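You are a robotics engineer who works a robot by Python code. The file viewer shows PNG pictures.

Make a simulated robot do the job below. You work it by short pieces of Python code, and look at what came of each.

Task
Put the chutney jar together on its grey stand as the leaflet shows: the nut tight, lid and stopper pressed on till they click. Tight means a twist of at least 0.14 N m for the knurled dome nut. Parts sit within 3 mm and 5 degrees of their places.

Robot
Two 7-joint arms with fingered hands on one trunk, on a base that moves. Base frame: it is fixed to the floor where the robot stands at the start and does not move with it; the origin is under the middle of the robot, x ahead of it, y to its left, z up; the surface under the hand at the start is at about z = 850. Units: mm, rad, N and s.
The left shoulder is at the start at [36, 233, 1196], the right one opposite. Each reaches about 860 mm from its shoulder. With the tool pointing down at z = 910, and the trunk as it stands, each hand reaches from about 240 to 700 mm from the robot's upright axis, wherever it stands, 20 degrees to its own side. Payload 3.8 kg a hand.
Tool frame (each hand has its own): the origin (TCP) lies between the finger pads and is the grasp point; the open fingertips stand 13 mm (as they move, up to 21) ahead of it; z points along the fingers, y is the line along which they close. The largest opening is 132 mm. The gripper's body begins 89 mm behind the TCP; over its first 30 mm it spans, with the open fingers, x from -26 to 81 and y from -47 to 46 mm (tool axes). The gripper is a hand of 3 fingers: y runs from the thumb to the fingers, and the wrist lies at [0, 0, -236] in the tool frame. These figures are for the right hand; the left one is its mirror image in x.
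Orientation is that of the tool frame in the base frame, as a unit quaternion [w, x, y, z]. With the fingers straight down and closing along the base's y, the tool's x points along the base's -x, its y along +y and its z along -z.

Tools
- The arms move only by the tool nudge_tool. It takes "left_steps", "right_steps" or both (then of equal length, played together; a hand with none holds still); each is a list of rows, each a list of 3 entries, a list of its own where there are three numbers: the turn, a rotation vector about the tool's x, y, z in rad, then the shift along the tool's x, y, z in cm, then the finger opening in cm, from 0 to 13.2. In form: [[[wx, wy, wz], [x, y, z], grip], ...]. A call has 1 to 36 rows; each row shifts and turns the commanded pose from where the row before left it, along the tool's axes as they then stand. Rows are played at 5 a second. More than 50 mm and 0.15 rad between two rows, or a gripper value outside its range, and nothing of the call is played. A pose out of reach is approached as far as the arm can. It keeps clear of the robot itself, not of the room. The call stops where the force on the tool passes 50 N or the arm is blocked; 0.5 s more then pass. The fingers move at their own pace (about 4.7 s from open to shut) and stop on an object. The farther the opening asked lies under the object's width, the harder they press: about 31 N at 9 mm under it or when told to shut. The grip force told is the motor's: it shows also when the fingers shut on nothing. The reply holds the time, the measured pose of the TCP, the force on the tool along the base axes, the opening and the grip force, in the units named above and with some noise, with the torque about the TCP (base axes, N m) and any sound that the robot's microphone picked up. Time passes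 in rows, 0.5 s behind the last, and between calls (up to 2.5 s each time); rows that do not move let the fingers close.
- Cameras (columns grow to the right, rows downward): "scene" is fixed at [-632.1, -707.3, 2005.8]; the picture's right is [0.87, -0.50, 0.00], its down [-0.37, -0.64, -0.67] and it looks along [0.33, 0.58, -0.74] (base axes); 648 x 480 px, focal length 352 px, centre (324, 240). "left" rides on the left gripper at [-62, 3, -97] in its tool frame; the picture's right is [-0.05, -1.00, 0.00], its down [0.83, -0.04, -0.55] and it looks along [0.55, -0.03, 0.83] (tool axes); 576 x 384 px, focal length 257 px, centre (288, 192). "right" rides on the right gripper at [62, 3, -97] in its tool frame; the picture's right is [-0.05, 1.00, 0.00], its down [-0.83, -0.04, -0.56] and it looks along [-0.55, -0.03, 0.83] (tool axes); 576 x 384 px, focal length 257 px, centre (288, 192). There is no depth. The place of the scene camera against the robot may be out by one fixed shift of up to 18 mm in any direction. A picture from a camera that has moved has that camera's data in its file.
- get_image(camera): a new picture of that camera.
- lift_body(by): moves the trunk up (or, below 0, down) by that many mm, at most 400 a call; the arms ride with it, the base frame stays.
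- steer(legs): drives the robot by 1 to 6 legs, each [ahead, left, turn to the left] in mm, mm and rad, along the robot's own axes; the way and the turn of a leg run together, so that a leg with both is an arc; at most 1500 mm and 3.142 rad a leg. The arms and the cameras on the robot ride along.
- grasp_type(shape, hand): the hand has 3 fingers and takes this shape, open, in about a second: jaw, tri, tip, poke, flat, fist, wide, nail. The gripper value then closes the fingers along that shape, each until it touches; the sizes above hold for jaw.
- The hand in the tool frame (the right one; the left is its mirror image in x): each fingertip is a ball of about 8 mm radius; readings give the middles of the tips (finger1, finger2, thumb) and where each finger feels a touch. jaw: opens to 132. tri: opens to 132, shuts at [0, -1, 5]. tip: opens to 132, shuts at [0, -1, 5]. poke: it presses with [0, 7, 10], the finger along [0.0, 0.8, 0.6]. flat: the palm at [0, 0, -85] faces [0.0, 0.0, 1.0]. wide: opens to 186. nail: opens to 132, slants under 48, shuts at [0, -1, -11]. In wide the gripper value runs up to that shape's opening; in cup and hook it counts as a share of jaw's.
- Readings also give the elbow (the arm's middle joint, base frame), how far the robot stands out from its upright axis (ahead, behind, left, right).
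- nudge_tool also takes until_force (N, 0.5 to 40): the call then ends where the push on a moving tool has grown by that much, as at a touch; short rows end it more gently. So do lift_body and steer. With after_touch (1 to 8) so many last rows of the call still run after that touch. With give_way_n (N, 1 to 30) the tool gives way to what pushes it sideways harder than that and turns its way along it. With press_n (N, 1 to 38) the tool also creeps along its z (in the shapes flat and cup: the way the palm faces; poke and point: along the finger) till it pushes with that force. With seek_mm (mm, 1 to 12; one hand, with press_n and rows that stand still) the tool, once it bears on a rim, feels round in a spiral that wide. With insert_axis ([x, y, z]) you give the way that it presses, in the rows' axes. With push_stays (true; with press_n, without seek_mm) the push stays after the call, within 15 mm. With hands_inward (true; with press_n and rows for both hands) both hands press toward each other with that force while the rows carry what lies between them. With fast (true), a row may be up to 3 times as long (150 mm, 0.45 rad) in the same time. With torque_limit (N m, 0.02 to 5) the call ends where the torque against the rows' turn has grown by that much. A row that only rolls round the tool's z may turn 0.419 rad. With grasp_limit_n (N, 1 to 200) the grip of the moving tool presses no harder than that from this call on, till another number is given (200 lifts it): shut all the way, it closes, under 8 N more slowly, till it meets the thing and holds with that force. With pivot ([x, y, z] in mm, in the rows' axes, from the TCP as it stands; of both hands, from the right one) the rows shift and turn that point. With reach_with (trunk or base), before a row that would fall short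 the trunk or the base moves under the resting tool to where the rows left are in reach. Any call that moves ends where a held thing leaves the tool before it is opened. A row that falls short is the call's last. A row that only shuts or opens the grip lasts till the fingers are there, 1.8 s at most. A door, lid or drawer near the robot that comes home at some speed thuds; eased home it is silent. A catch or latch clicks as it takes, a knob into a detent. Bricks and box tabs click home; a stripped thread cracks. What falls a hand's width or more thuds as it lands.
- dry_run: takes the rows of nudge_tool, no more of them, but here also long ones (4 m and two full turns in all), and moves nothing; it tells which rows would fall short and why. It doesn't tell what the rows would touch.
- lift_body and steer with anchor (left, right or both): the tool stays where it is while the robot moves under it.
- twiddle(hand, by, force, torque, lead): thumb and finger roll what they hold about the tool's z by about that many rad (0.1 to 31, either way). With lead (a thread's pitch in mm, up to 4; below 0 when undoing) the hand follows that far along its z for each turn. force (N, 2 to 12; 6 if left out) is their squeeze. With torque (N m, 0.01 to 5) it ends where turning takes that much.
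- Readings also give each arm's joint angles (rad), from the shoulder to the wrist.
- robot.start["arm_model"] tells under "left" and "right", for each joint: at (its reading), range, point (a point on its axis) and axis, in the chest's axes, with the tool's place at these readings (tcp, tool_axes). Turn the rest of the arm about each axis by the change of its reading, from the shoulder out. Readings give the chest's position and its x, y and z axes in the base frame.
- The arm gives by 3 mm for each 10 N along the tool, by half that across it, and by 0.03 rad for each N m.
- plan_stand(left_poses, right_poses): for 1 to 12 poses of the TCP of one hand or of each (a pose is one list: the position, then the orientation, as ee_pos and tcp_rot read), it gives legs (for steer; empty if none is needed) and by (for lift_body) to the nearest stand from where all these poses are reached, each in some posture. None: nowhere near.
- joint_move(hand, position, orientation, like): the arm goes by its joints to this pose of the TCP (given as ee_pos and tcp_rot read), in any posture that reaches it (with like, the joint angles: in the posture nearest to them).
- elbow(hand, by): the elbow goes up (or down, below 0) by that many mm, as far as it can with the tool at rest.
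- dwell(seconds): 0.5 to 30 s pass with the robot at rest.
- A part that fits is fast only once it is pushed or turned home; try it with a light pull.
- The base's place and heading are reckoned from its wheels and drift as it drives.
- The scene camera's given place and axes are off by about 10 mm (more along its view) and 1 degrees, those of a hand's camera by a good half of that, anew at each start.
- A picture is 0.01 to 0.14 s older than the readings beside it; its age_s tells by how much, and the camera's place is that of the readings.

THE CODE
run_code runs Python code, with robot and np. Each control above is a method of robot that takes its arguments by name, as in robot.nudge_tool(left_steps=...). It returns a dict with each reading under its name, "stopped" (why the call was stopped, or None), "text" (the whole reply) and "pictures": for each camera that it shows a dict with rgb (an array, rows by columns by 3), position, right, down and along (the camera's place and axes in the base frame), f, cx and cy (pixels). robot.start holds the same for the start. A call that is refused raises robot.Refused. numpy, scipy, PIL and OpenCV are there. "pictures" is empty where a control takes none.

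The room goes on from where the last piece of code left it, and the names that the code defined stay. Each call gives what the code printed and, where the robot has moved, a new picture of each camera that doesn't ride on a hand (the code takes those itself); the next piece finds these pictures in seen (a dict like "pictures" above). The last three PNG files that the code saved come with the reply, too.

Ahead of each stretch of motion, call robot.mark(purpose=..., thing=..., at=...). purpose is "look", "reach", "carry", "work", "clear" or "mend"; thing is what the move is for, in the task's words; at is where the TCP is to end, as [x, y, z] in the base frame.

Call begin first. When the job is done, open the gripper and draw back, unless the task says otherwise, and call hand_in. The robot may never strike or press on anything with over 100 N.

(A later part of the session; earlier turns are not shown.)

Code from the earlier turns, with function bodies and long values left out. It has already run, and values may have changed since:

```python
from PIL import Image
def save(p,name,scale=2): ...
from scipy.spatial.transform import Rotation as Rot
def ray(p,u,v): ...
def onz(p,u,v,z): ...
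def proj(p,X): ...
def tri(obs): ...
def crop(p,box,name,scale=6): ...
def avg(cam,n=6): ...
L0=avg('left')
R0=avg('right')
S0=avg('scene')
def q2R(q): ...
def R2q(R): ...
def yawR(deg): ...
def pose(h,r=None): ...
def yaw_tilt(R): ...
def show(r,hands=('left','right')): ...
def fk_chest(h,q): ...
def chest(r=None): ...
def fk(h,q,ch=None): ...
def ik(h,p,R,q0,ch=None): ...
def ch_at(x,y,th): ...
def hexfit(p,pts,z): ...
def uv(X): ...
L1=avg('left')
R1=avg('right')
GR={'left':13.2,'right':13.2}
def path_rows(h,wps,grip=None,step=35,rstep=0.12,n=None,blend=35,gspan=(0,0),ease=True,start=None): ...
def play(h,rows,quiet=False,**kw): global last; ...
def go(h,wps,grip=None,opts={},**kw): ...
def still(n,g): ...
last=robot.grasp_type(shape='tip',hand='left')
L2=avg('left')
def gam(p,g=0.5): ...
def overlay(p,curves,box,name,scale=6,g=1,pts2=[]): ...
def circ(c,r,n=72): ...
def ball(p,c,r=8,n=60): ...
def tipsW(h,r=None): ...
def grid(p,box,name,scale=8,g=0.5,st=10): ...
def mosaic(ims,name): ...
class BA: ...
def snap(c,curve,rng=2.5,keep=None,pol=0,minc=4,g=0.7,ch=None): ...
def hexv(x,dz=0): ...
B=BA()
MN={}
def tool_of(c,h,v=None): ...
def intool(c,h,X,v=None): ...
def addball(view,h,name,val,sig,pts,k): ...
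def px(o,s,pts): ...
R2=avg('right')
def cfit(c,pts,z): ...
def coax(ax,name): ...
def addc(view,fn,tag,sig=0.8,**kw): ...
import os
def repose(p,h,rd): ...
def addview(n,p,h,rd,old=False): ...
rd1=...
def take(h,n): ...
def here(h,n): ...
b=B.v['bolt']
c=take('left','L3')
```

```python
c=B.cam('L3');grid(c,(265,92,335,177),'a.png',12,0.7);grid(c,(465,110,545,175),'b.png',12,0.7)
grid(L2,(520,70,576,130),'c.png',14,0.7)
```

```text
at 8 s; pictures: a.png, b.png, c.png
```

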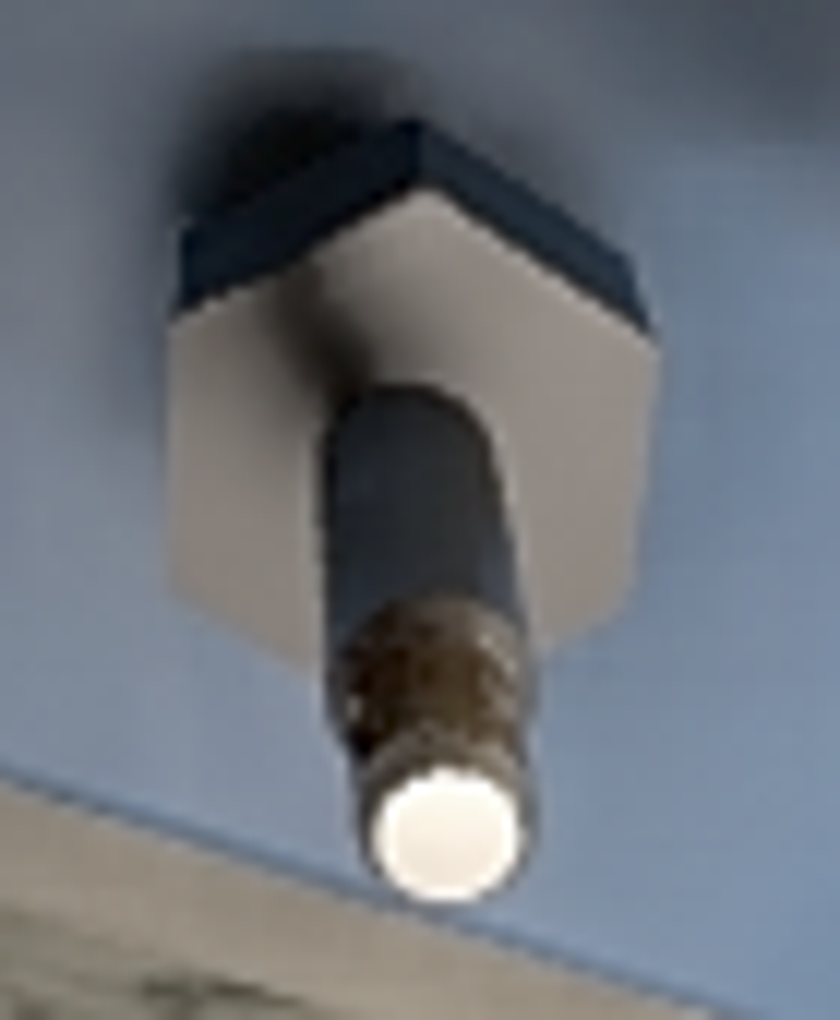

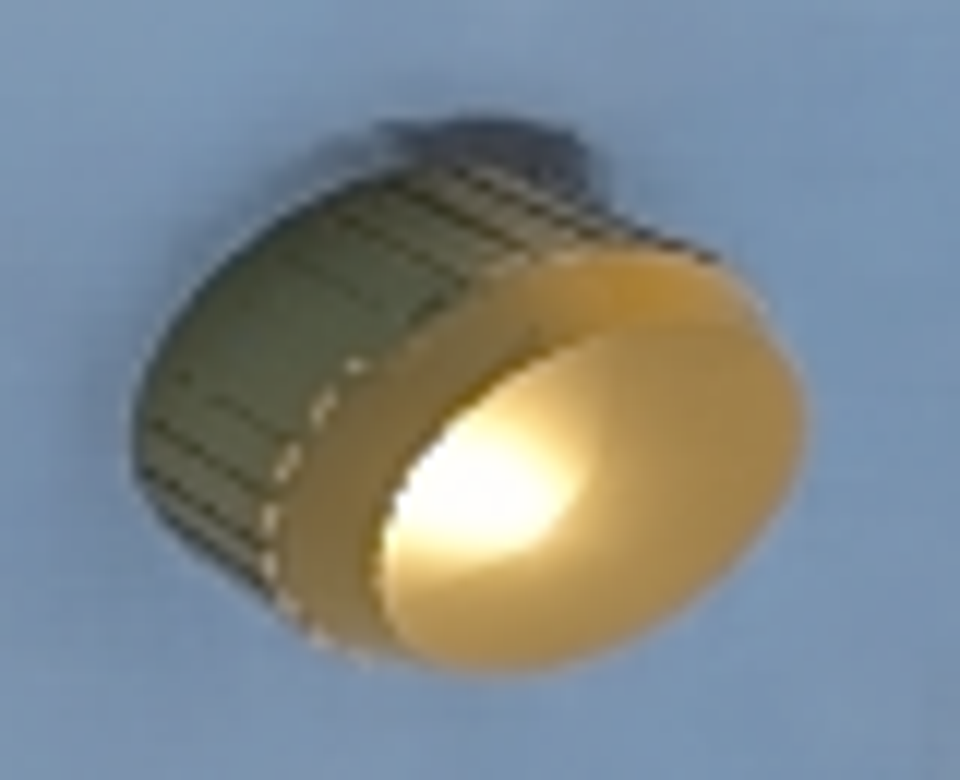

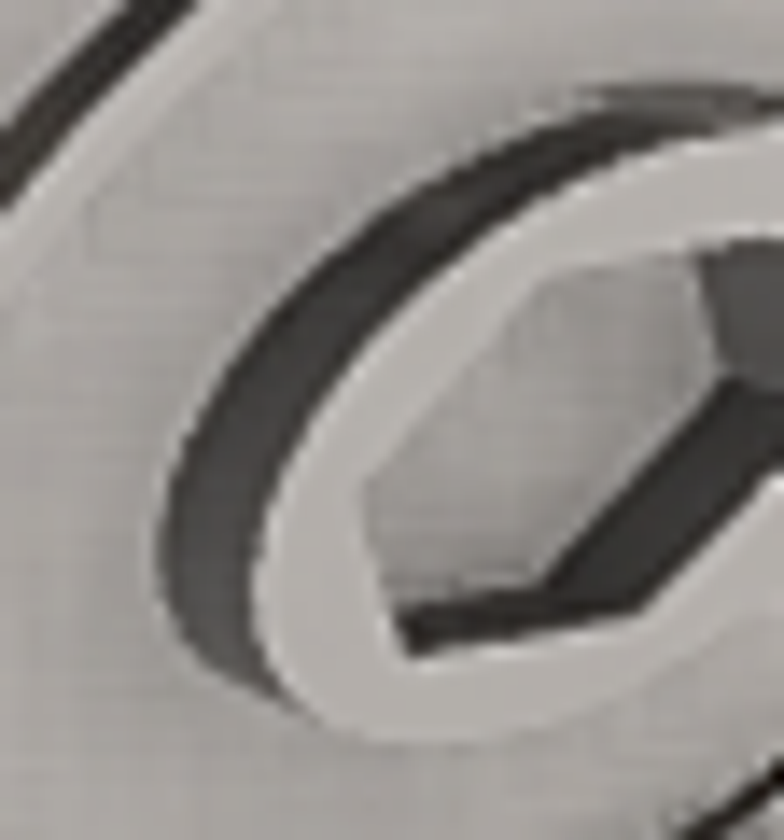

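```python
B.pt('L3',lambda v,c:hexv(v['bolt'])[[0,5,4,2,1]],px((265,92),12,[(425,187),(663,347),(632,606),(168,585),(169,324)]),.3,'bh')
B.pt('L3',lambda v,c:hexv(v['bolt'],v['zm'][0]-v['bolt'][2])[[0,5,1]],px((265,92),12,[(415,114),(632,266),(180,240)]),.4,'bb')
B.pt('L3',lambda v,c:v['bolt'][:3]+[0,0,v['boltH'][0]],px((265,92),12,[(448,836)]),.3,'bt')
B.par('sd',[8]);B.pt('L2',lambda v,c:hexv(v['sock'],-v['sd'][0])[[5,4]],px((520,70),14,[(720,374),(538,586)]),.4,'sd')
B.par('boss',[890,22]);B.par('bossb',[882,22])
B.cv('L2',lambda v,c:circ(v['sock'][:3],v['boss'][1]),px((520,70),14,[(252,580),(290,430),(400,298),(560,190),(740,128),(420,745),(300,705)]),.5,'bo')
B.cv('L2',lambda v,c:circ(np.r_[v['sock'][:2],v['bossb'][0]],v['boss'][1]),px((520,70),14,[(158,540),(200,410),(320,260),(480,140),(200,660)]),.5,'bo')
B.par('nut',[520,58]);B.par('nr',[13]);B.par('nk',[877,13]);B.par('nd',[884,11])
B.cv('L3',lambda v,c:circ(np.r_[v['nut'],v['zm']],v['nr'][0]),px((465,110),12,[(132,440),(160,340),(240,245),(350,178),(440,163)]),.5,'n')
B.cv('L3',lambda v,c:circ(np.r_[v['nut'],v['nk'][0]],v['nr'][0]),px((465,110),12,[(272,560),(290,460),(355,368),(480,280),(600,245),(700,258),(320,640)]),.5,'n')
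B.cv('L3',coax('nut','nd'),px((465,110),12,[(384,560),(420,455),(520,368),(660,318),(770,335),(808,420),(770,525),(660,622),(510,674),(420,648)]),.5,'n')
B.cv('L2',lambda v,c:circ(np.r_[v['nut'],v['zm']],v['nr'][0]),px((400,0),6,[(73,585),(95,530),(135,500)]),.5,'n')
B.par('zm',[860],10)
addc('L3',coax('yh','ydisc'),'yd',1.0,rng=3,pol=-1,ch=[1,0,0])
B.solve()
```

```text
m_left [-7.349 -2.086  5.095  0.002  0.002 -0.002  0.   ] +- [0.373 0.32  0.395 0.002 0.002 0.002 0.001]
m_right [-1.589 -5.569  7.902  0.009 -0.007  0.     0.   ] +- [0.542 0.424 0.403 0.003 0.003 0.002 0.001]
odo [ 0.39  2.51 -0.  ] +- [0.44 0.65 0.  ]
rb [7.62 8.63] +- [0.1  0.12]
tL0a [-11.97  73.93   5.02] +- [0.21 0.24 0.27]
tL0b [11.54 74.16  5.22] +- [0.23 0.24 0.26]
tL0c [  0.05 -74.88   3.87] +- [0.23 0.29 0.28]
tL2a [-11.85  39.18   5.53] +- [0.17 0.27 0.44]
tL2b [11.98 39.08  6.1 ] +- [0.19 0.27 0.37]
tL2c [  0.07 -43.6    4.76] +- [0.18 0.37 0.42]
tR0c [ -0.07 -74.99   4.13] +- [0.27 0.29 0.29]
tR0a [11.8  74.08  4.86] +- [0.23 0.25 0.27]
tR0b [-11.8   73.88   5.21] +- [0.24 0.24 0.26]
bolt [521.38 211.9  877.89  15.28   1.88] +- [0.66 0.45 1.42 0.12 0.28]
sock [526.85 -58.36 891.16  15.52 -15.71] +- [0.69 0.72 0.84 0.16 0.54]
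boltH [45.01] +- [0.57]
zm [863.15] +- [1.48]
mc [524.71 345.94] +- [0.89 1.  ]
dh [ 469.66 -213.48  889.75] +- [0.78 0.65 0.97]
yh [577.95  48.1  873.71] +- [0.61 0.7  1.09]
red [ 568.95 -314.89  867.88] +- [2.03 1.07 2.57]
ydisc [864.8   27.38] +- [1.04 0.1 ]
drim [900.62  53.59] +- [0.81 0.16]
stop_ [879.64  64.73] +- [1.39 0.52]
sbot [862.7   64.34] +- [1.56 0.76]
sd [8.69] +- [0.43]
boss [890.    21.35] +- [1000.      0.22]
bossb [882.67  22.  ] +- [   0.95 1000.  ]
nut [520.07  64.92] +- [0.7  1.12]
nr [13.08] +- [0.23]
nk [876.89  13.  ] +- [   1.35 1000.  ]
nd [882.76  11.  ] +- [1.33 0.14]
rms R0:tR0a=0.26 R0:tR0b=0.23 L0:bh=0.21 L2:bh=0.13 L2:bt=0.12 L0:bt=0.13 L0:sh=0.25 L2:sh=0.24 L0:mc=0.13 L2:mc=0.10 R0:sh=0.20 L1:dh=0.05 R0:dh=0.23 R1:dh=0.17 L1:yh=0.21 R0:yh=0.15 L2:yh=0.13 R0:red=0.15 R1:red=0.13 L1:yd=0.34 L1:dr=0.75 L1:st=0.37 L2:sb=0.74 L1:yd=0.16 L2:yd=0.23 R0:yd=0.23 L1:dr=0.15 R1:dr=0.12 R0:dr=0.15 L3:bh=0.24 L3:bb=0.18 L3:bt=0.04 L2:sd=0.35 L2:bo=0.35 L2:bo=0.21 L3:n=0.17 L3:n=0.22 L3:n=0.24 L2:n=0.15 L3:yd=0.16
at 8 s; pictures: none, as the robot has not moved
```

```python
b=B.v['bolt']
robot.mark(purpose='reach',thing='bolt',at=[b[0],b[1],880])
go('left',[((b[0],b[1]-0.5,879.8),yawR(b[4]))],grip=3.4,start=here('left','L3'),step=22,gspan=(0,1))
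c=take('left','L4');overlay(c,[hexv(B.v['bolt']),hexv(B.v['bolt'],-14.7)]+[ball(c,intool(c,'left',t)) for t in last['left_fingertips']],(200,110,420,300),'a.png',5,0.6)
```

```text
t 9.6 stopped: None
left pos [521.3, 211.0, 879.6] yaw,ty,tx [2.06 0.35 0.11] F [0.3, 0.2, -0.4] T [0.01, 0.02, 0.0] w 35.0 gf 0.0
   tips [[-12.3, 25.1, 4.7], [12.1, 24.8, 4.9], [0.0, -25.6, 4.5]] q [1.682, 1.494, -1.833, 1.885, -1.452, 1.086, -0.864]
   left joints allow a turn about the tool's z of : [2.094, -3.84]
   elbow uv [ 197.  419. 1257.]
L4 tool est [521.5 210.8 880.5]
at 10 s; pictures: scene, a.png
```

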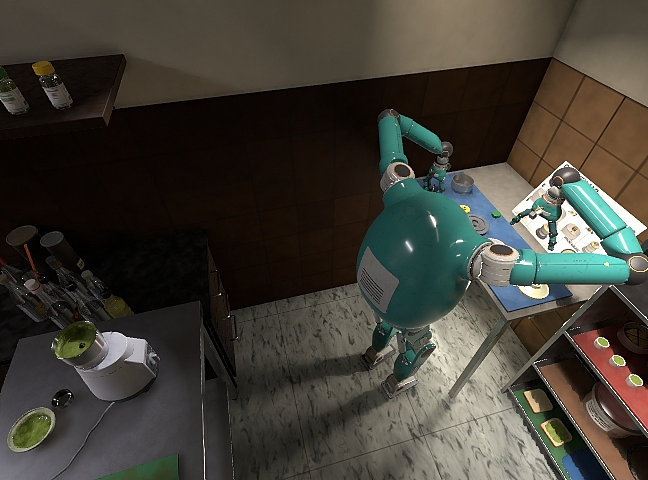

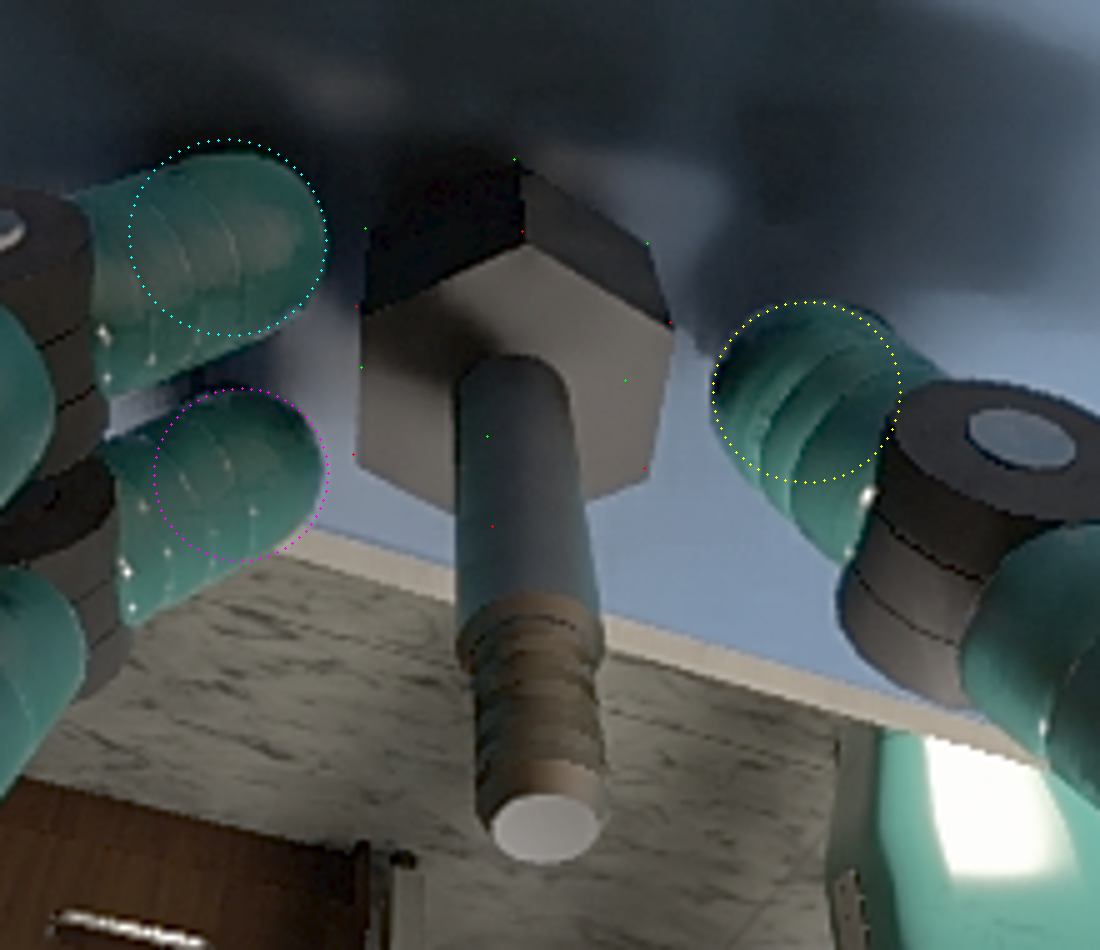

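```python
B.pt('L4',lambda v,c:hexv(v['bolt'])[[0,5,4,2,1]],px((200,110),5,[(527,243),(675,331),(648,479),(357,464),(360,318)]),.3,'bh')
B.pt('L4',lambda v,c:hexv(v['bolt'],v['zm'][0]-v['bolt'][2])[[0,5]],px((200,110),5,[(520,163),(651,249)]),.5,'bb')
B.pt('L4',lambda v,c:v['bolt'][:3]+[0,0,v['boltH'][0]],px((200,110),5,[(545,829)]),.3,'bt')
B.solve(verbose=['m_left','bolt','sock','zm','boltH'])
def totool(c,h,X):
    o,T=tool_of(c,h);return (np.asarray(X)-o)@T
c=B.cam('L4');print(totool(c,'left',B.v['bolt'][:3]),tool_of(c,'left')[0])
```

```text
m_left [-7.44  -2.127  5.117  0.002  0.002 -0.002  0.   ] +- [0.345 0.268 0.394 0.002 0.002 0.002 0.001]
bolt [521.51 211.78 879.09  15.17   1.95] +- [0.5  0.38 0.93 0.1  0.21]
sock [526.8  -58.31 891.5   15.51 -15.7 ] +- [0.61 0.67 0.75 0.16 0.54]
boltH [44.63] +- [0.34]
zm [863.77] +- [1.02]
rms L2:bh=0.13 L2:bt=0.15 L0:bt=0.11 L0:sh=0.25 L2:sh=0.24 L0:mc=0.16 L2:mc=0.11 R0:sh=0.20 L1:dh=0.05 R0:dh=0.23 R1:dh=0.16 L1:yh=0.21 R0:yh=0.15 L2:yh=0.13 R0:red=0.16 R1:red=0.13 L1:yd=0.34 L1:dr=0.74 L1:st=0.38 L2:sb=0.74 L1:yd=0.16 L2:yd=0.23 R0:yd=0.24 L1:dr=0.15 R1:dr=0.12 R0:dr=0.15 L3:bh=0.23 L3:bb=0.26 L3:bt=0.09 L2:sd=0.35 L2:bo=0.35 L2:bo=0.21 L3:n=0.17 L3:n=0.22 L3:n=0.24 L2:n=0.16 L3:yd=0.16 L4:bh=0.16 L4:bb=0.34 L4:bt=0.06
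[0.161 0.875 1.238] [521.705 210.905 880.329]
at 10 s; pictures: none, as the robot has not moved
```

```python
play('left',still(2,1.6),grasp_limit_n=14)
c=take('left','L5');grid(c,(200,110,420,300),'a.png',5,0.6)
if 20<last['left_width']<30:
    s=B.v['sock']
    robot.mark(purpose='carry',thing='bolt',at=[s[0],s[1],904])
    p,_=here('left','L5')
    go('left',[((p[0],p[1],935),None),((s[0],s[1]+30,935),yawR(s[4])),((s[0],s[1]-0.5,925),None)],start=here('left','L5'),step=30)
    c=take('left','L6');overlay(c,[hexv(B.v['sock'])],(120,40,500,320),'b.png',3,0.6)
```

```text
t 10.9 stopped: None
left pos [521.3, 211.0, 879.8] yaw,ty,tx [2.06 0.23 0.11] F [-0.2, -0.2, 0.0] T [0.02, 0.01, 0.0] w 22.1 gf 14.2
   tips [[-12.2, 17.8, 5.7], [12.4, 16.5, 5.1], [0.1, -18.9, 3.0]] q [1.682, 1.494, -1.833, 1.885, -1.452, 1.086, -0.862]
   left_mean force : [-0.05, 0.08, 0.29]
   left_touch : [[-8.6, 12.9, 4.9], [7.0, 13.8, 5.1], [0.9, -12.0, 3.2]]
   right_mean force : [-0.2, -0.25, -0.27]
   left joints allow a turn about the tool's z of : [2.094, -3.84]
   elbow uv [ 196.  415. 1255.]
L5 tool est [521.5 210.8 880.6]
t 14.3 stopped: None
left pos [526.1, -59.4, 923.7] yaw,ty,tx [-15.87  -0.37   0.18] F [-0.1, -1.0, -0.4] T [-0.03, 0.02, 0.0] w 21.5 gf 13.8
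   tips [[-12.2, 17.8, 5.7], [12.4, 16.5, 5.1], [0.1, -18.9, 3.0]] q [1.866, 0.892, -1.695, 1.883, -1.422, 1.203, -0.529]
   left_touch : [[-9.5, 12.6, 5.0], [7.0, 14.1, 5.8], [-0.2, -12.6, 2.7]]
   left joints allow a turn about the tool's z of : [2.443, -4.014]
   elbow uv [ 361.  308. 1261.]
L6 tool est [526.5 -60.1 923.9]
at 14 s; pictures: scene, a.png, b.png
```

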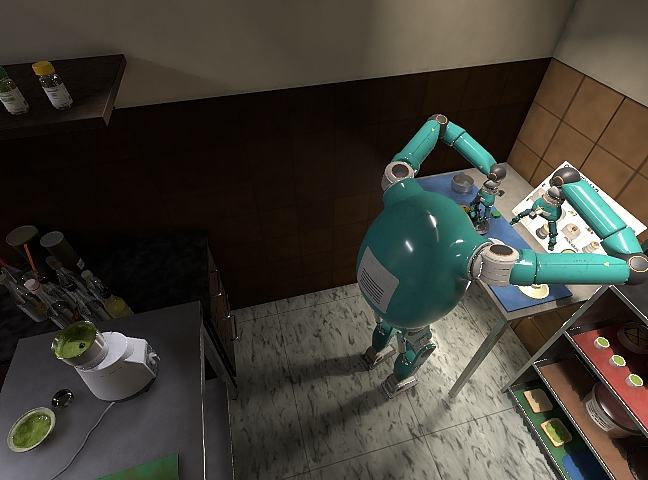

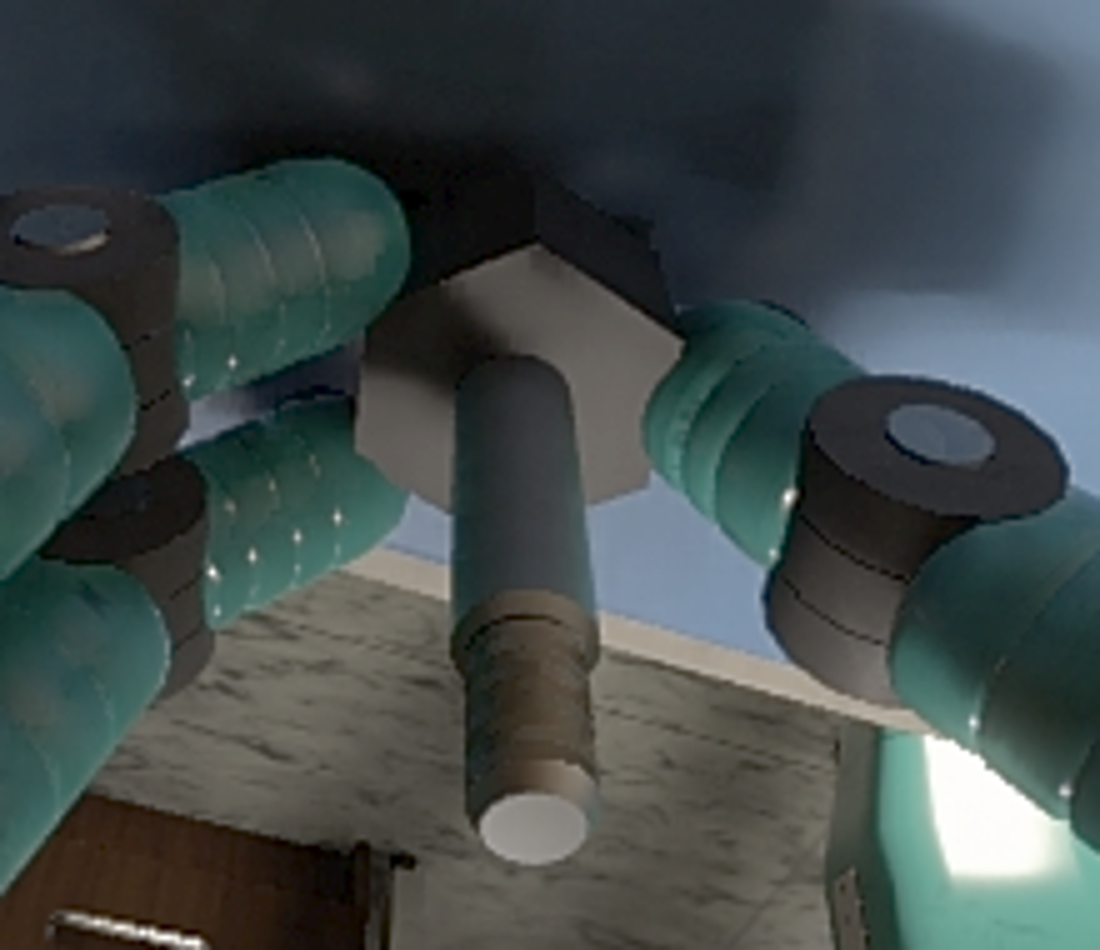

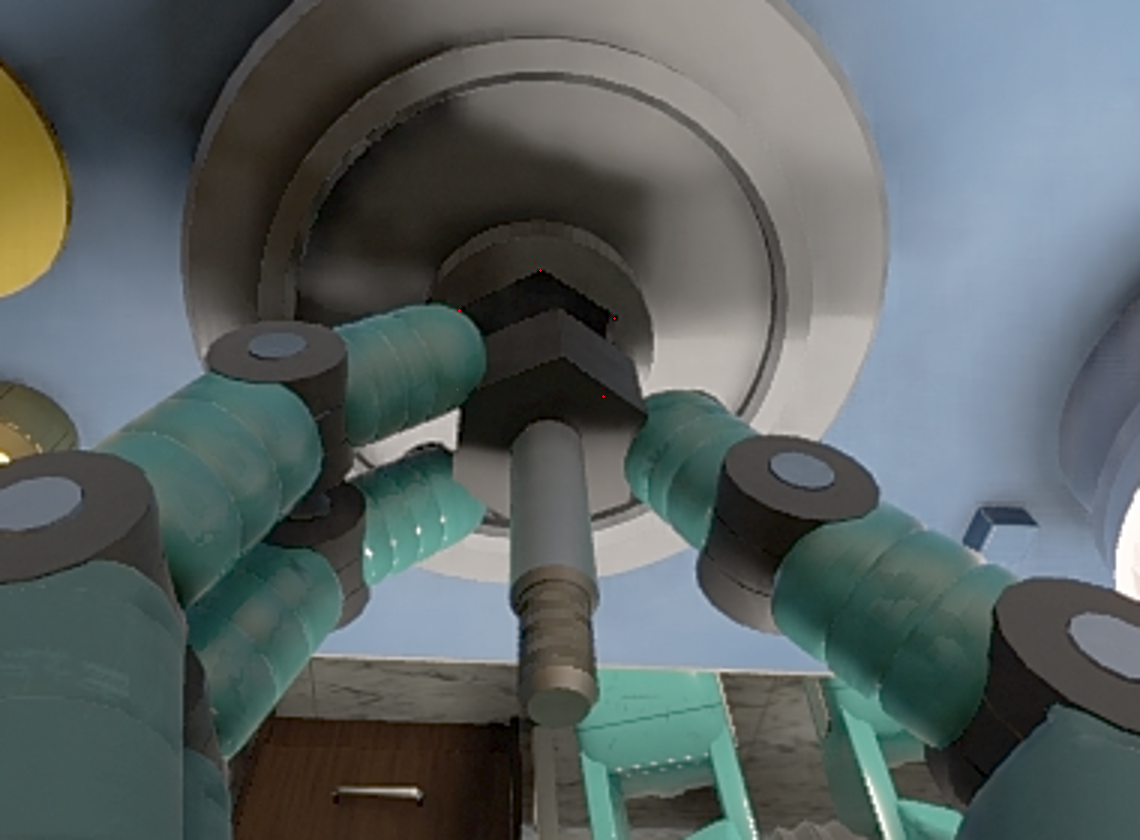

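```python
grid(B.cam('L6'),(255,105,345,290),'a.png',7,0.5)
c=take('right','R3');Image.fromarray(gam(c,0.7)['rgb']).crop((400,40,576,260)).rotate(180).resize((880,1100),Image.BICUBIC).save('b.png')
```

```text
R3 tool est [ 432.  -325.7 1105. ]
at 14 s; pictures: a.png, b.png
```

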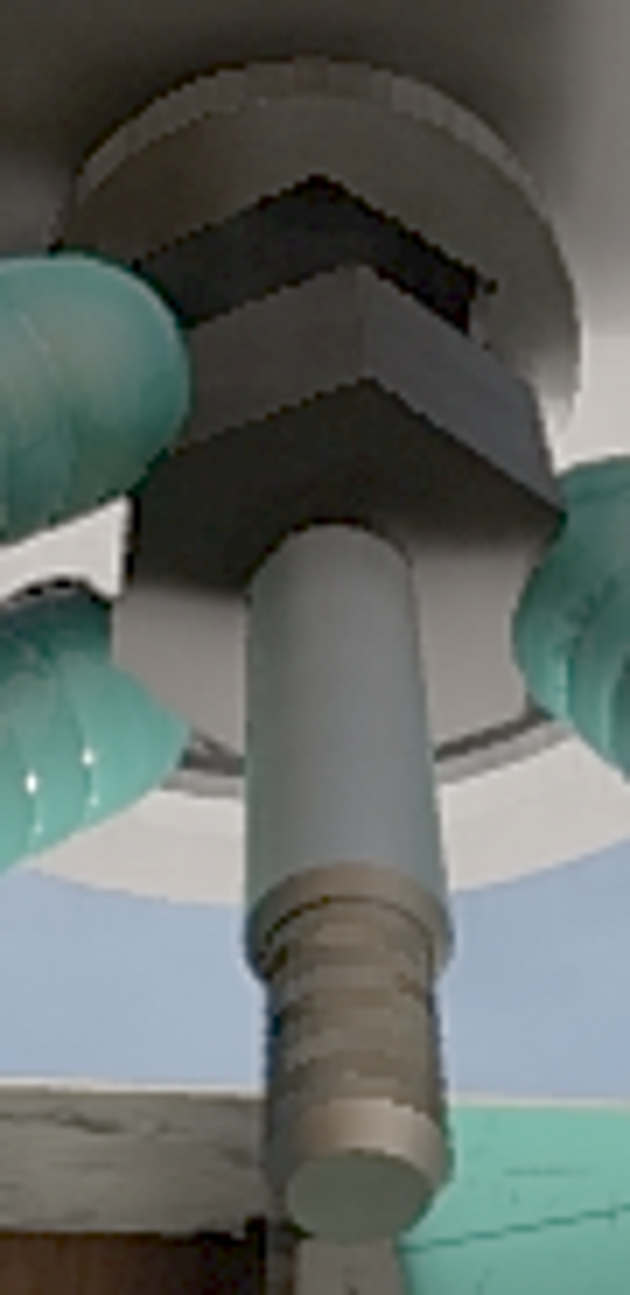

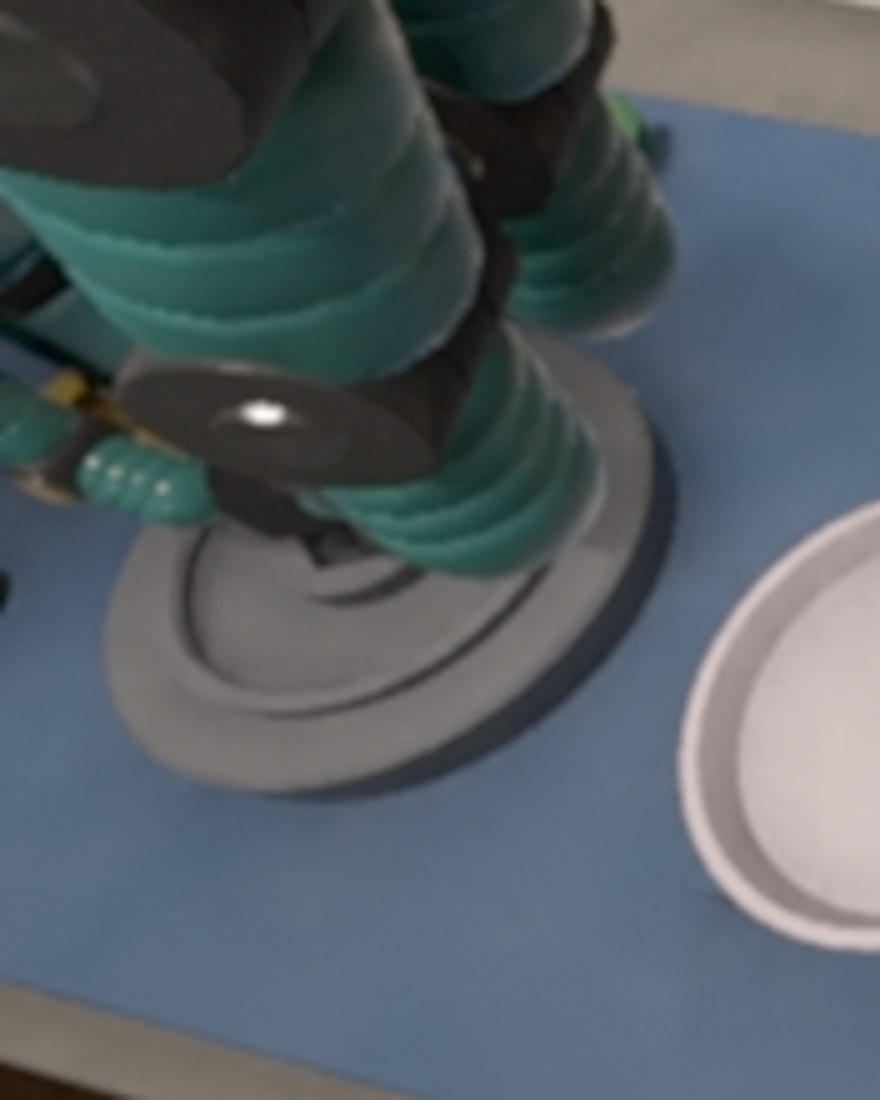

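```python
B.pt('L6',lambda v,c:hexv(v['sock'])[[0,5]],px((255,105),7,[(318,174),(500,289)]),.3,'sh')
B.cv('L6',lambda v,c:hexv(v['sock']),px((255,105),7,[(140,260),(225,220)]),.3,'sh')
B.cv('L6',lambda v,c:circ(v['sock'][:3],v['boss'][1]),px((255,105),7,[(90,192),(200,115),(310,96),(430,120),(581,340),(572,405)]),.5,'bo')
B.par('ring',[886,45]);B.par('ringi',[886,42])
B.cv('L6',coax('sock','ring'),px((120,40),3,[(550,38),(420,58),(320,135),(265,250),(680,72)]),.5,'ring')
B.cv('L6',coax('sock','stop_'),px((120,40),3,[(888,230),(870,120),(810,20),(870,340),(830,420),(181,250),(205,120),(260,35),(480,580),(640,566)]),.5,'st')
def rig(x,X): return x[:3]+Rot.from_rotvec(np.radians([x[3],x[4],0])).apply(Rot.from_euler('z',x[5],degrees=True).apply(X))
B.par('hb',[526.5,-59.5,922.6,0,0,-18],[5,5,1.0,5,5,10])
hx=lambda v,dz=0:hexv([0,0,0,v['bolt'][3],0],dz)
B.pt('L6',lambda v,c:rig(v['hb'],hx(v)[[0,5,2]]),px((255,105),7,[(369,377),(566,513),(110,662)]),.3,'hb')
B.pt('L6',lambda v,c:rig(v['hb'],hx(v,v['zm'][0]-v['bolt'][2])[[0,5]]),px((255,105),7,[(360,262),(530,378)]),.4,'hb')
B.cv('L6',lambda v,c:rig(v['hb'],hx(v)),px((255,105),7,[(170,452),(127,510),(470,733)]),.3,'hb')
B.pt('L6',lambda v,c:rig(v['hb'],[[0,0,v['boltH'][0]]]),px((255,105),7,[(359,1197)]),.3,'hb')
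B.solve(verbose=['m_left','bolt','sock','zm','hb','ring','stop_'])
c=B.cam('L6');print(tool_of(c,'left')[0],totool(c,'left',B.v['hb'][:3]))
```

```text
m_left [-7.485 -2.075  5.059  0.002  0.003 -0.002  0.   ] +- [0.331 0.258 0.381 0.002 0.001 0.001 0.001]
bolt [521.74 211.69 879.73  15.11   1.91] +- [0.45 0.36 0.8  0.09 0.2 ]
sock [526.98 -58.31 891.83  15.61 -16.04] +- [0.45 0.45 0.6  0.12 0.36]
zm [864.15] +- [0.9]
stop_ [878.93  65.71] +- [0.79 0.32]
ring [886.21  49.45] +- [1.34 0.23]
hb [526.39 -59.1  921.82  -1.32  -2.17 -19.64] +- [0.56 0.46 0.66 0.17 0.46 0.35]
rms R0:dh=0.24 R1:dh=0.16 L1:yh=0.20 R0:yh=0.15 L2:yh=0.14 R0:red=0.15 R1:red=0.13 L1:yd=0.33 L1:dr=0.73 L1:st=0.57 L2:sb=0.72 L1:yd=0.17 L2:yd=0.23 R0:yd=0.25 L1:dr=0.15 R1:dr=0.12 R0:dr=0.16 L3:bh=0.25 L3:bb=0.30 L3:bt=0.10 L2:sd=0.34 L2:bo=0.40 L2:bo=0.20 L3:n=0.18 L3:n=0.22 L3:n=0.24 L2:n=0.17 L3:yd=0.16 L4:bh=0.16 L4:bb=0.31 L4:bt=0.03 L6:sh=0.55 L6:sh=0.05 L6:bo=0.27 L6:ring=0.58 L6:st=0.58 L6:hb=0.19 L6:hb=0.73 L6:hb=1.03 L6:hb=0.03
[526.479 -59.956 923.834] [0.33  0.794 2.016]
at 14 s; pictures: none, as the robot has not moved
```

```python
B.par('hb',[526.5,-59.5,922.6,0,-0.8,-18],[5,5,0.7,5,.25,10]);B.solve(free=['hb'],views=['L6'],verbose=['hb'])
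def place_pose(h,view,objpt,objR,tgtpt,tgtR):
    o,Rr=here(h,view);dR=tgtR*objR.inv();return np.array(tgtpt)+dR.apply(o-objpt),dR*Rr
hb=B.v['hb'];s=B.v['sock'];Rb=Rot.from_rotvec(np.radians([hb[3],hb[4],0]))*Rot.from_euler('z',hb[5],degrees=True)
pt,Rt=place_pose('left','L6',rig(hb,[0,0,-15.3]),Rb,[s[0],s[1],s[2]+3],Rot.from_euler('z',s[4],degrees=True));print(pt,yaw_tilt(Rt))
def down_rows(Rt,d,n,g): return [[[0,0,0],(Rt.inv().apply([0,0,-d/n])/10).tolist(),g] for i in range(n)]
rows=path_rows('left',[(pt,Rt)],start=here('left','L6'),n=3)+down_rows(Rt,9,6,GR['left'])
play('left',rows,until_force=3)
c=take('left','L7');overlay(c,[hexv(B.v['sock'])],(200,110,420,300),'a.png',5,0.6)
```

```text
hb [526.73 -59.18 922.77  -1.2   -0.96 -19.24] +- [0.15 0.07 0.24 0.14 0.21 0.35]
rms L6:sh=0.55 L6:sh=0.05 L6:bo=0.27 L6:ring=0.58 L6:st=0.58 L6:hb=0.52 L6:hb=1.05 L6:hb=0.49 L6:hb=0.05
[526.788 -59.124 911.179] [-12.68   0.67   1.34]
t 16.6 stopped: stopped in row 9 (left hand): the force on the tool changed by as much as was asked; the commanded pose now lies on the row's line, as far along as the tool got
left pos [525.4, -59.3, 905.5] yaw,ty,tx [-12.75   0.67   1.23] F [0.5, 0.1, -0.3] T [-0.01, 0.01, -0.01] w 21.5 gf 14.1
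   tips [[-12.2, 17.8, 5.7], [12.4, 16.2, 5.2], [0.1, -18.9, 3.0]] q [1.855, 0.86, -1.731, 1.855, -1.428, 1.185, -0.476]
   left_touch : [[-8.6, 13.0, 4.6], [6.5, 13.6, 5.0], [-0.5, -12.7, 3.4]]
   left joints allow a turn about the tool's z of : [2.443, -3.491]
   stopped in row 9 (left hand) : the force on the tool changed by as much as was asked; the commanded pose now lies on the row's line, as far along as the tool got
   elbow uv [ 365.  301. 1256.]
L7 tool est [526.1 -59.3 905.2]
at 17 s; pictures: scene, a.png
```

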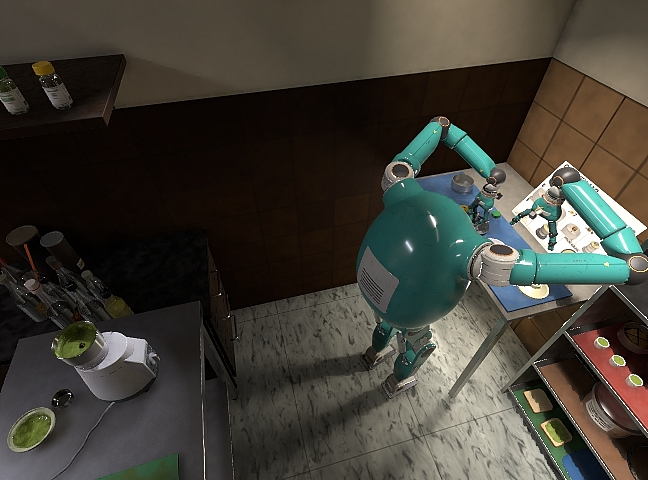

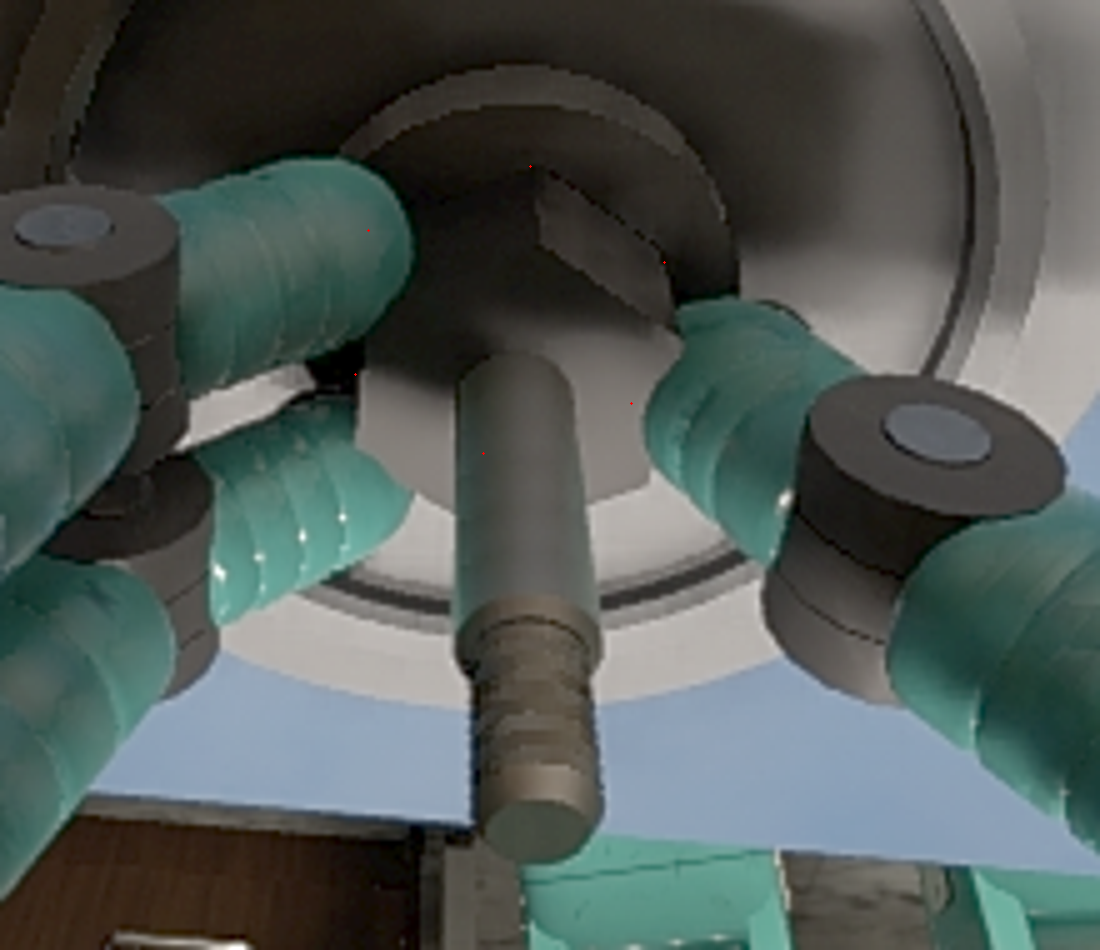

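```python
robot.mark(purpose='clear',thing='bolt',at=[526,-59,975])
play('left',still(1,4.0))
c=take('left','L8')
s=B.v['sock'];seat=np.r_[s[:2],s[2]-8.6+15.4,B.v['bolt'][3],s[4]]
overlay(c,[hexv(B.v['sock']),hexv(seat),circ(seat[:3]+[0,0,44.6],2.8,16)],(200,110,420,300),'a.png',5,0.5)
```

```text
t 17.8 stopped: None
left pos [525.4, -59.2, 905.4] yaw,ty,tx [-12.75   0.78   1.24] F [-0.6, -0.8, 0.5] T [0.0, -0.01, 0.01] w 40.0 gf 0.0
   tips [[-10.8, 28.0, 6.0], [12.0, 27.7, 4.9], [0.2, -29.4, 3.9]] q [1.855, 0.86, -1.731, 1.855, -1.426, 1.185, -0.478]
   left_mean force : [0.14, -0.22, 0.25]
   right_mean force : [-0.19, -0.01, 0.27]
   left joints allow a turn about the tool's z of : [2.443, -3.491]
   elbow uv [ 365.  301. 1256.]
L8 tool est [526.  -59.2 905.2]
at 18 s; pictures: scene, a.png
```

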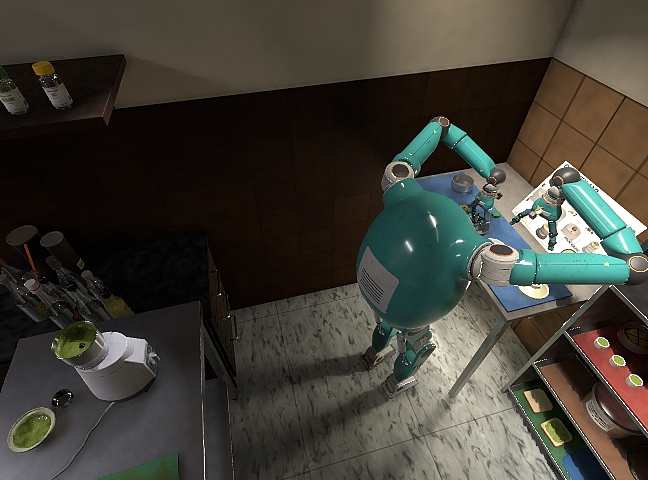

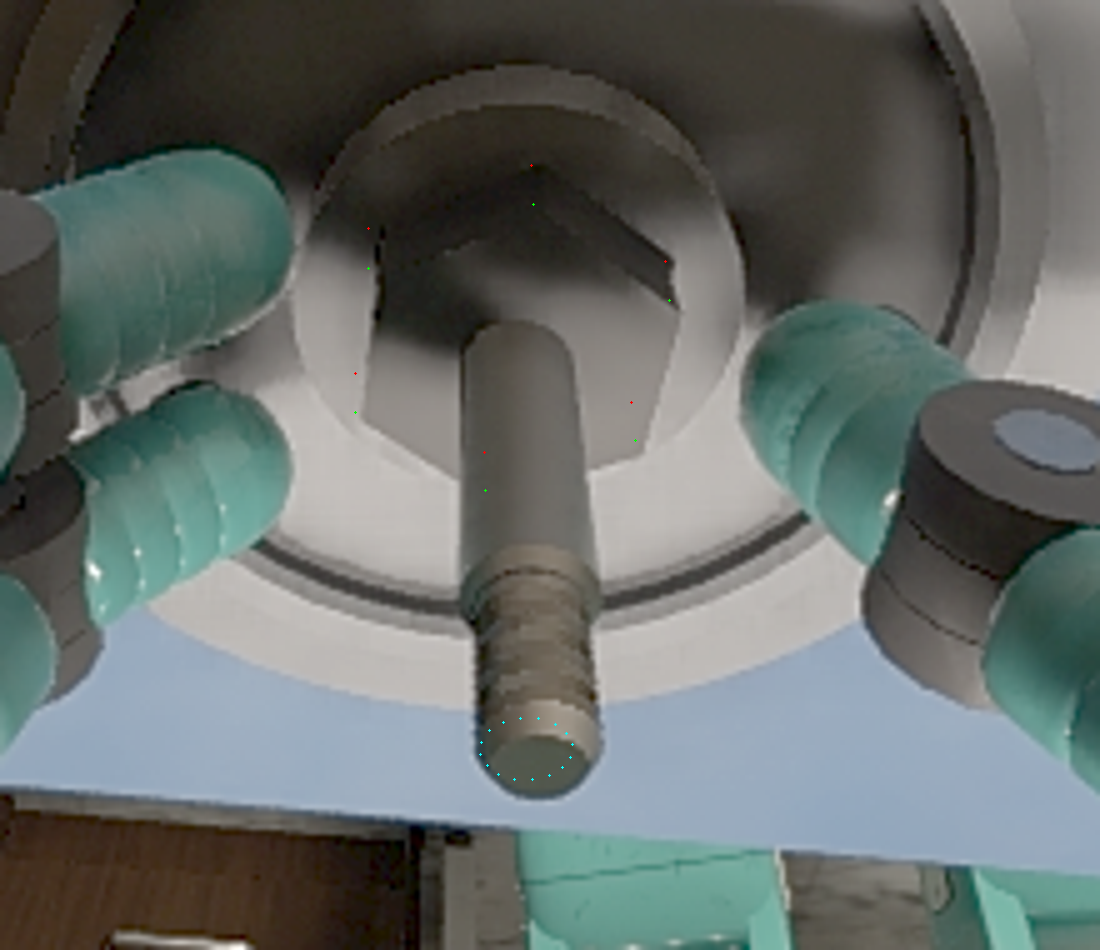

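```python
B.par('ax',[527,-58.5]);B.par('tipz',[943.5])
B.pt('L8',lambda v,c:np.r_[v['ax'],v['tipz']],px((200,110),5,[(538,765)]),.3,'tip')
B.pt('L8',lambda v,c:hexv(np.r_[v['ax'],v['tipz']-v['boltH'],v['bolt'][3],v['sock'][4]])[[5,4,2]],px((200,110),5,[(680,310),(645,452),(363,420)]),.4,'hs')
B.cv('L8',lambda v,c:circ(v['sock'][:3],v['boss'][1]),px((200,110),5,[(520,104),(400,130),(330,190),(294,300),(330,400),(745,290),(715,395),(640,135)]),.5,'bo')
B.solve(verbose=['sock','ax','tipz'])
off=np.r_[B.v['yh'][:2],866]-onz(S0,420+712/16,165+706/16,866);print('scene off',off, B.v['bolt'][:2],onz(S0,420+192/16,165+452/16,871)+off)
jr=[(420+u/16,165+v/16) for u,v in [(522,220),(640,146),(800,185),(864,275),(740,345),(590,300)]]
jb=[(420+u/16,165+v/16) for u,v in [(500,340),(560,425),(690,460),(800,440),(835,390)]]
print(cfit(S0,jb,866)+np.r_[off,0],[cfit(S0,jr,z)+np.r_[off,0] for z in (910,920)])
jc=cfit(S0,jr,915)[:3]+off
def both(lr,rr,**kw):
    global last
    n=max(len(lr),len(rr));lr=lr+still(n-len(lr),lr[-1][2]);rr=rr+still(n-len(rr),rr[-1][2])
    last=robot.nudge_tool(left_steps=lr,right_steps=rr,**kw);GR['left']=lr[-1][2];GR['right']=rr[-1][2];show(last);print(uv(last['left_elbow']),uv(last['right_elbow']))
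d=B.v['dh']
robot.mark(purpose='reach',thing='pink foot (right hand), jar (left hand)',at=[d[0],d[1],900])
lr=path_rows('left',[((526,-59,1000),None),((jc[0],jc[1],1000),yawR(-13))],grip=13.2,start=here('left','L8'),n=14)
rr=path_rows('right',[((d[0],d[1],960),yawR(0))],start=here('right','R3'),n=14)
both(lr,rr)
c=take('left','L9');save(gam(c,.7),'a.png')
c=take('right','R4');overlay(c,[coax('dh','drim')(B.v,c),circ(B.v['dh'],5,16),circ(np.r_[B.v['ax'],B.v['tipz']],3,12)],(0,0,576,384),'b.png',2,.7)
```

```text
sock [526.79 -58.68 891.4   15.6  -16.15] +- [0.4  0.39 0.54 0.12 0.3 ]
ax [526.63 -58.34] +- [0.61 0.4 ]
tipz [944.15] +- [0.64]
rms R0:yh=0.15 L2:yh=0.15 R0:red=0.16 R1:red=0.14 L1:yd=0.34 L1:dr=0.73 L1:st=0.58 L2:sb=0.72 L1:yd=0.17 L2:yd=0.22 R0:yd=0.23 L1:dr=0.16 R1:dr=0.12 R0:dr=0.15 L3:bh=0.25 L3:bb=0.35 L3:bt=0.11 L2:sd=0.33 L2:bo=0.41 L2:bo=0.21 L3:n=0.17 L3:n=0.22 L3:n=0.24 L2:n=0.16 L3:yd=0.16 L4:bh=0.16 L4:bb=0.35 L4:bt=0.04 L6:sh=0.55 L6:sh=0.05 L6:bo=0.23 L6:ring=0.59 L6:st=0.58 L6:hb=0.51 L6:hb=0.95 L6:hb=0.49 L6:hb=0.03 L8:tip=0.07 L8:hs=0.18 L8:bo=0.65
scene off [14.391 12.281  0.   ] [521.629 211.676] [517.159 209.766 871.   ]
[683.407 174.748 866.     51.519] [array([681.9  , 177.991, 910.   ,  50.252]), array([670.04 , 170.025, 920.   ,  49.793])]
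t 21.1 stopped: None
left pos [674.0, 177.7, 999.2] yaw,ty,tx [-12.86   0.13  -0.1 ] F [-0.1, 1.1, 0.3] T [0.02, 0.04, 0.01] w 131.7 gf 0.1
   tips [[-11.4, 73.7, 5.4], [11.9, 74.1, 6.3], [0.3, -75.4, 3.2]] q [1.785, 1.114, -1.609, 1.176, -1.265, 1.461, -1.391]
right pos [468.8, -214.4, 958.6] yaw,ty,tx [ 0.  0. -0.] F [-0.3, 0.5, 0.5] T [-0.02, -0.01, 0.0] w 131.6 gf 0.1
   tips [[12.3, 74.1, 5.2], [-11.6, 73.7, 5.5], [0.0, -75.3, 4.6]] q [1.555, 0.775, -1.164, 2.021, 1.562, -1.634, -0.007]
   left joints allow a turn about the tool's z of : [1.571, -4.538]
   right joints allow a turn about the tool's z of : [2.967, -2.967]
[ 309.  361. 1262.] [ 552. -380. 1178.]
L9 tool est [674.2 176.9 999.3]
R4 tool est [ 469.  -213.6  958.7]
at 21 s; pictures: scene, a.png, b.png
```

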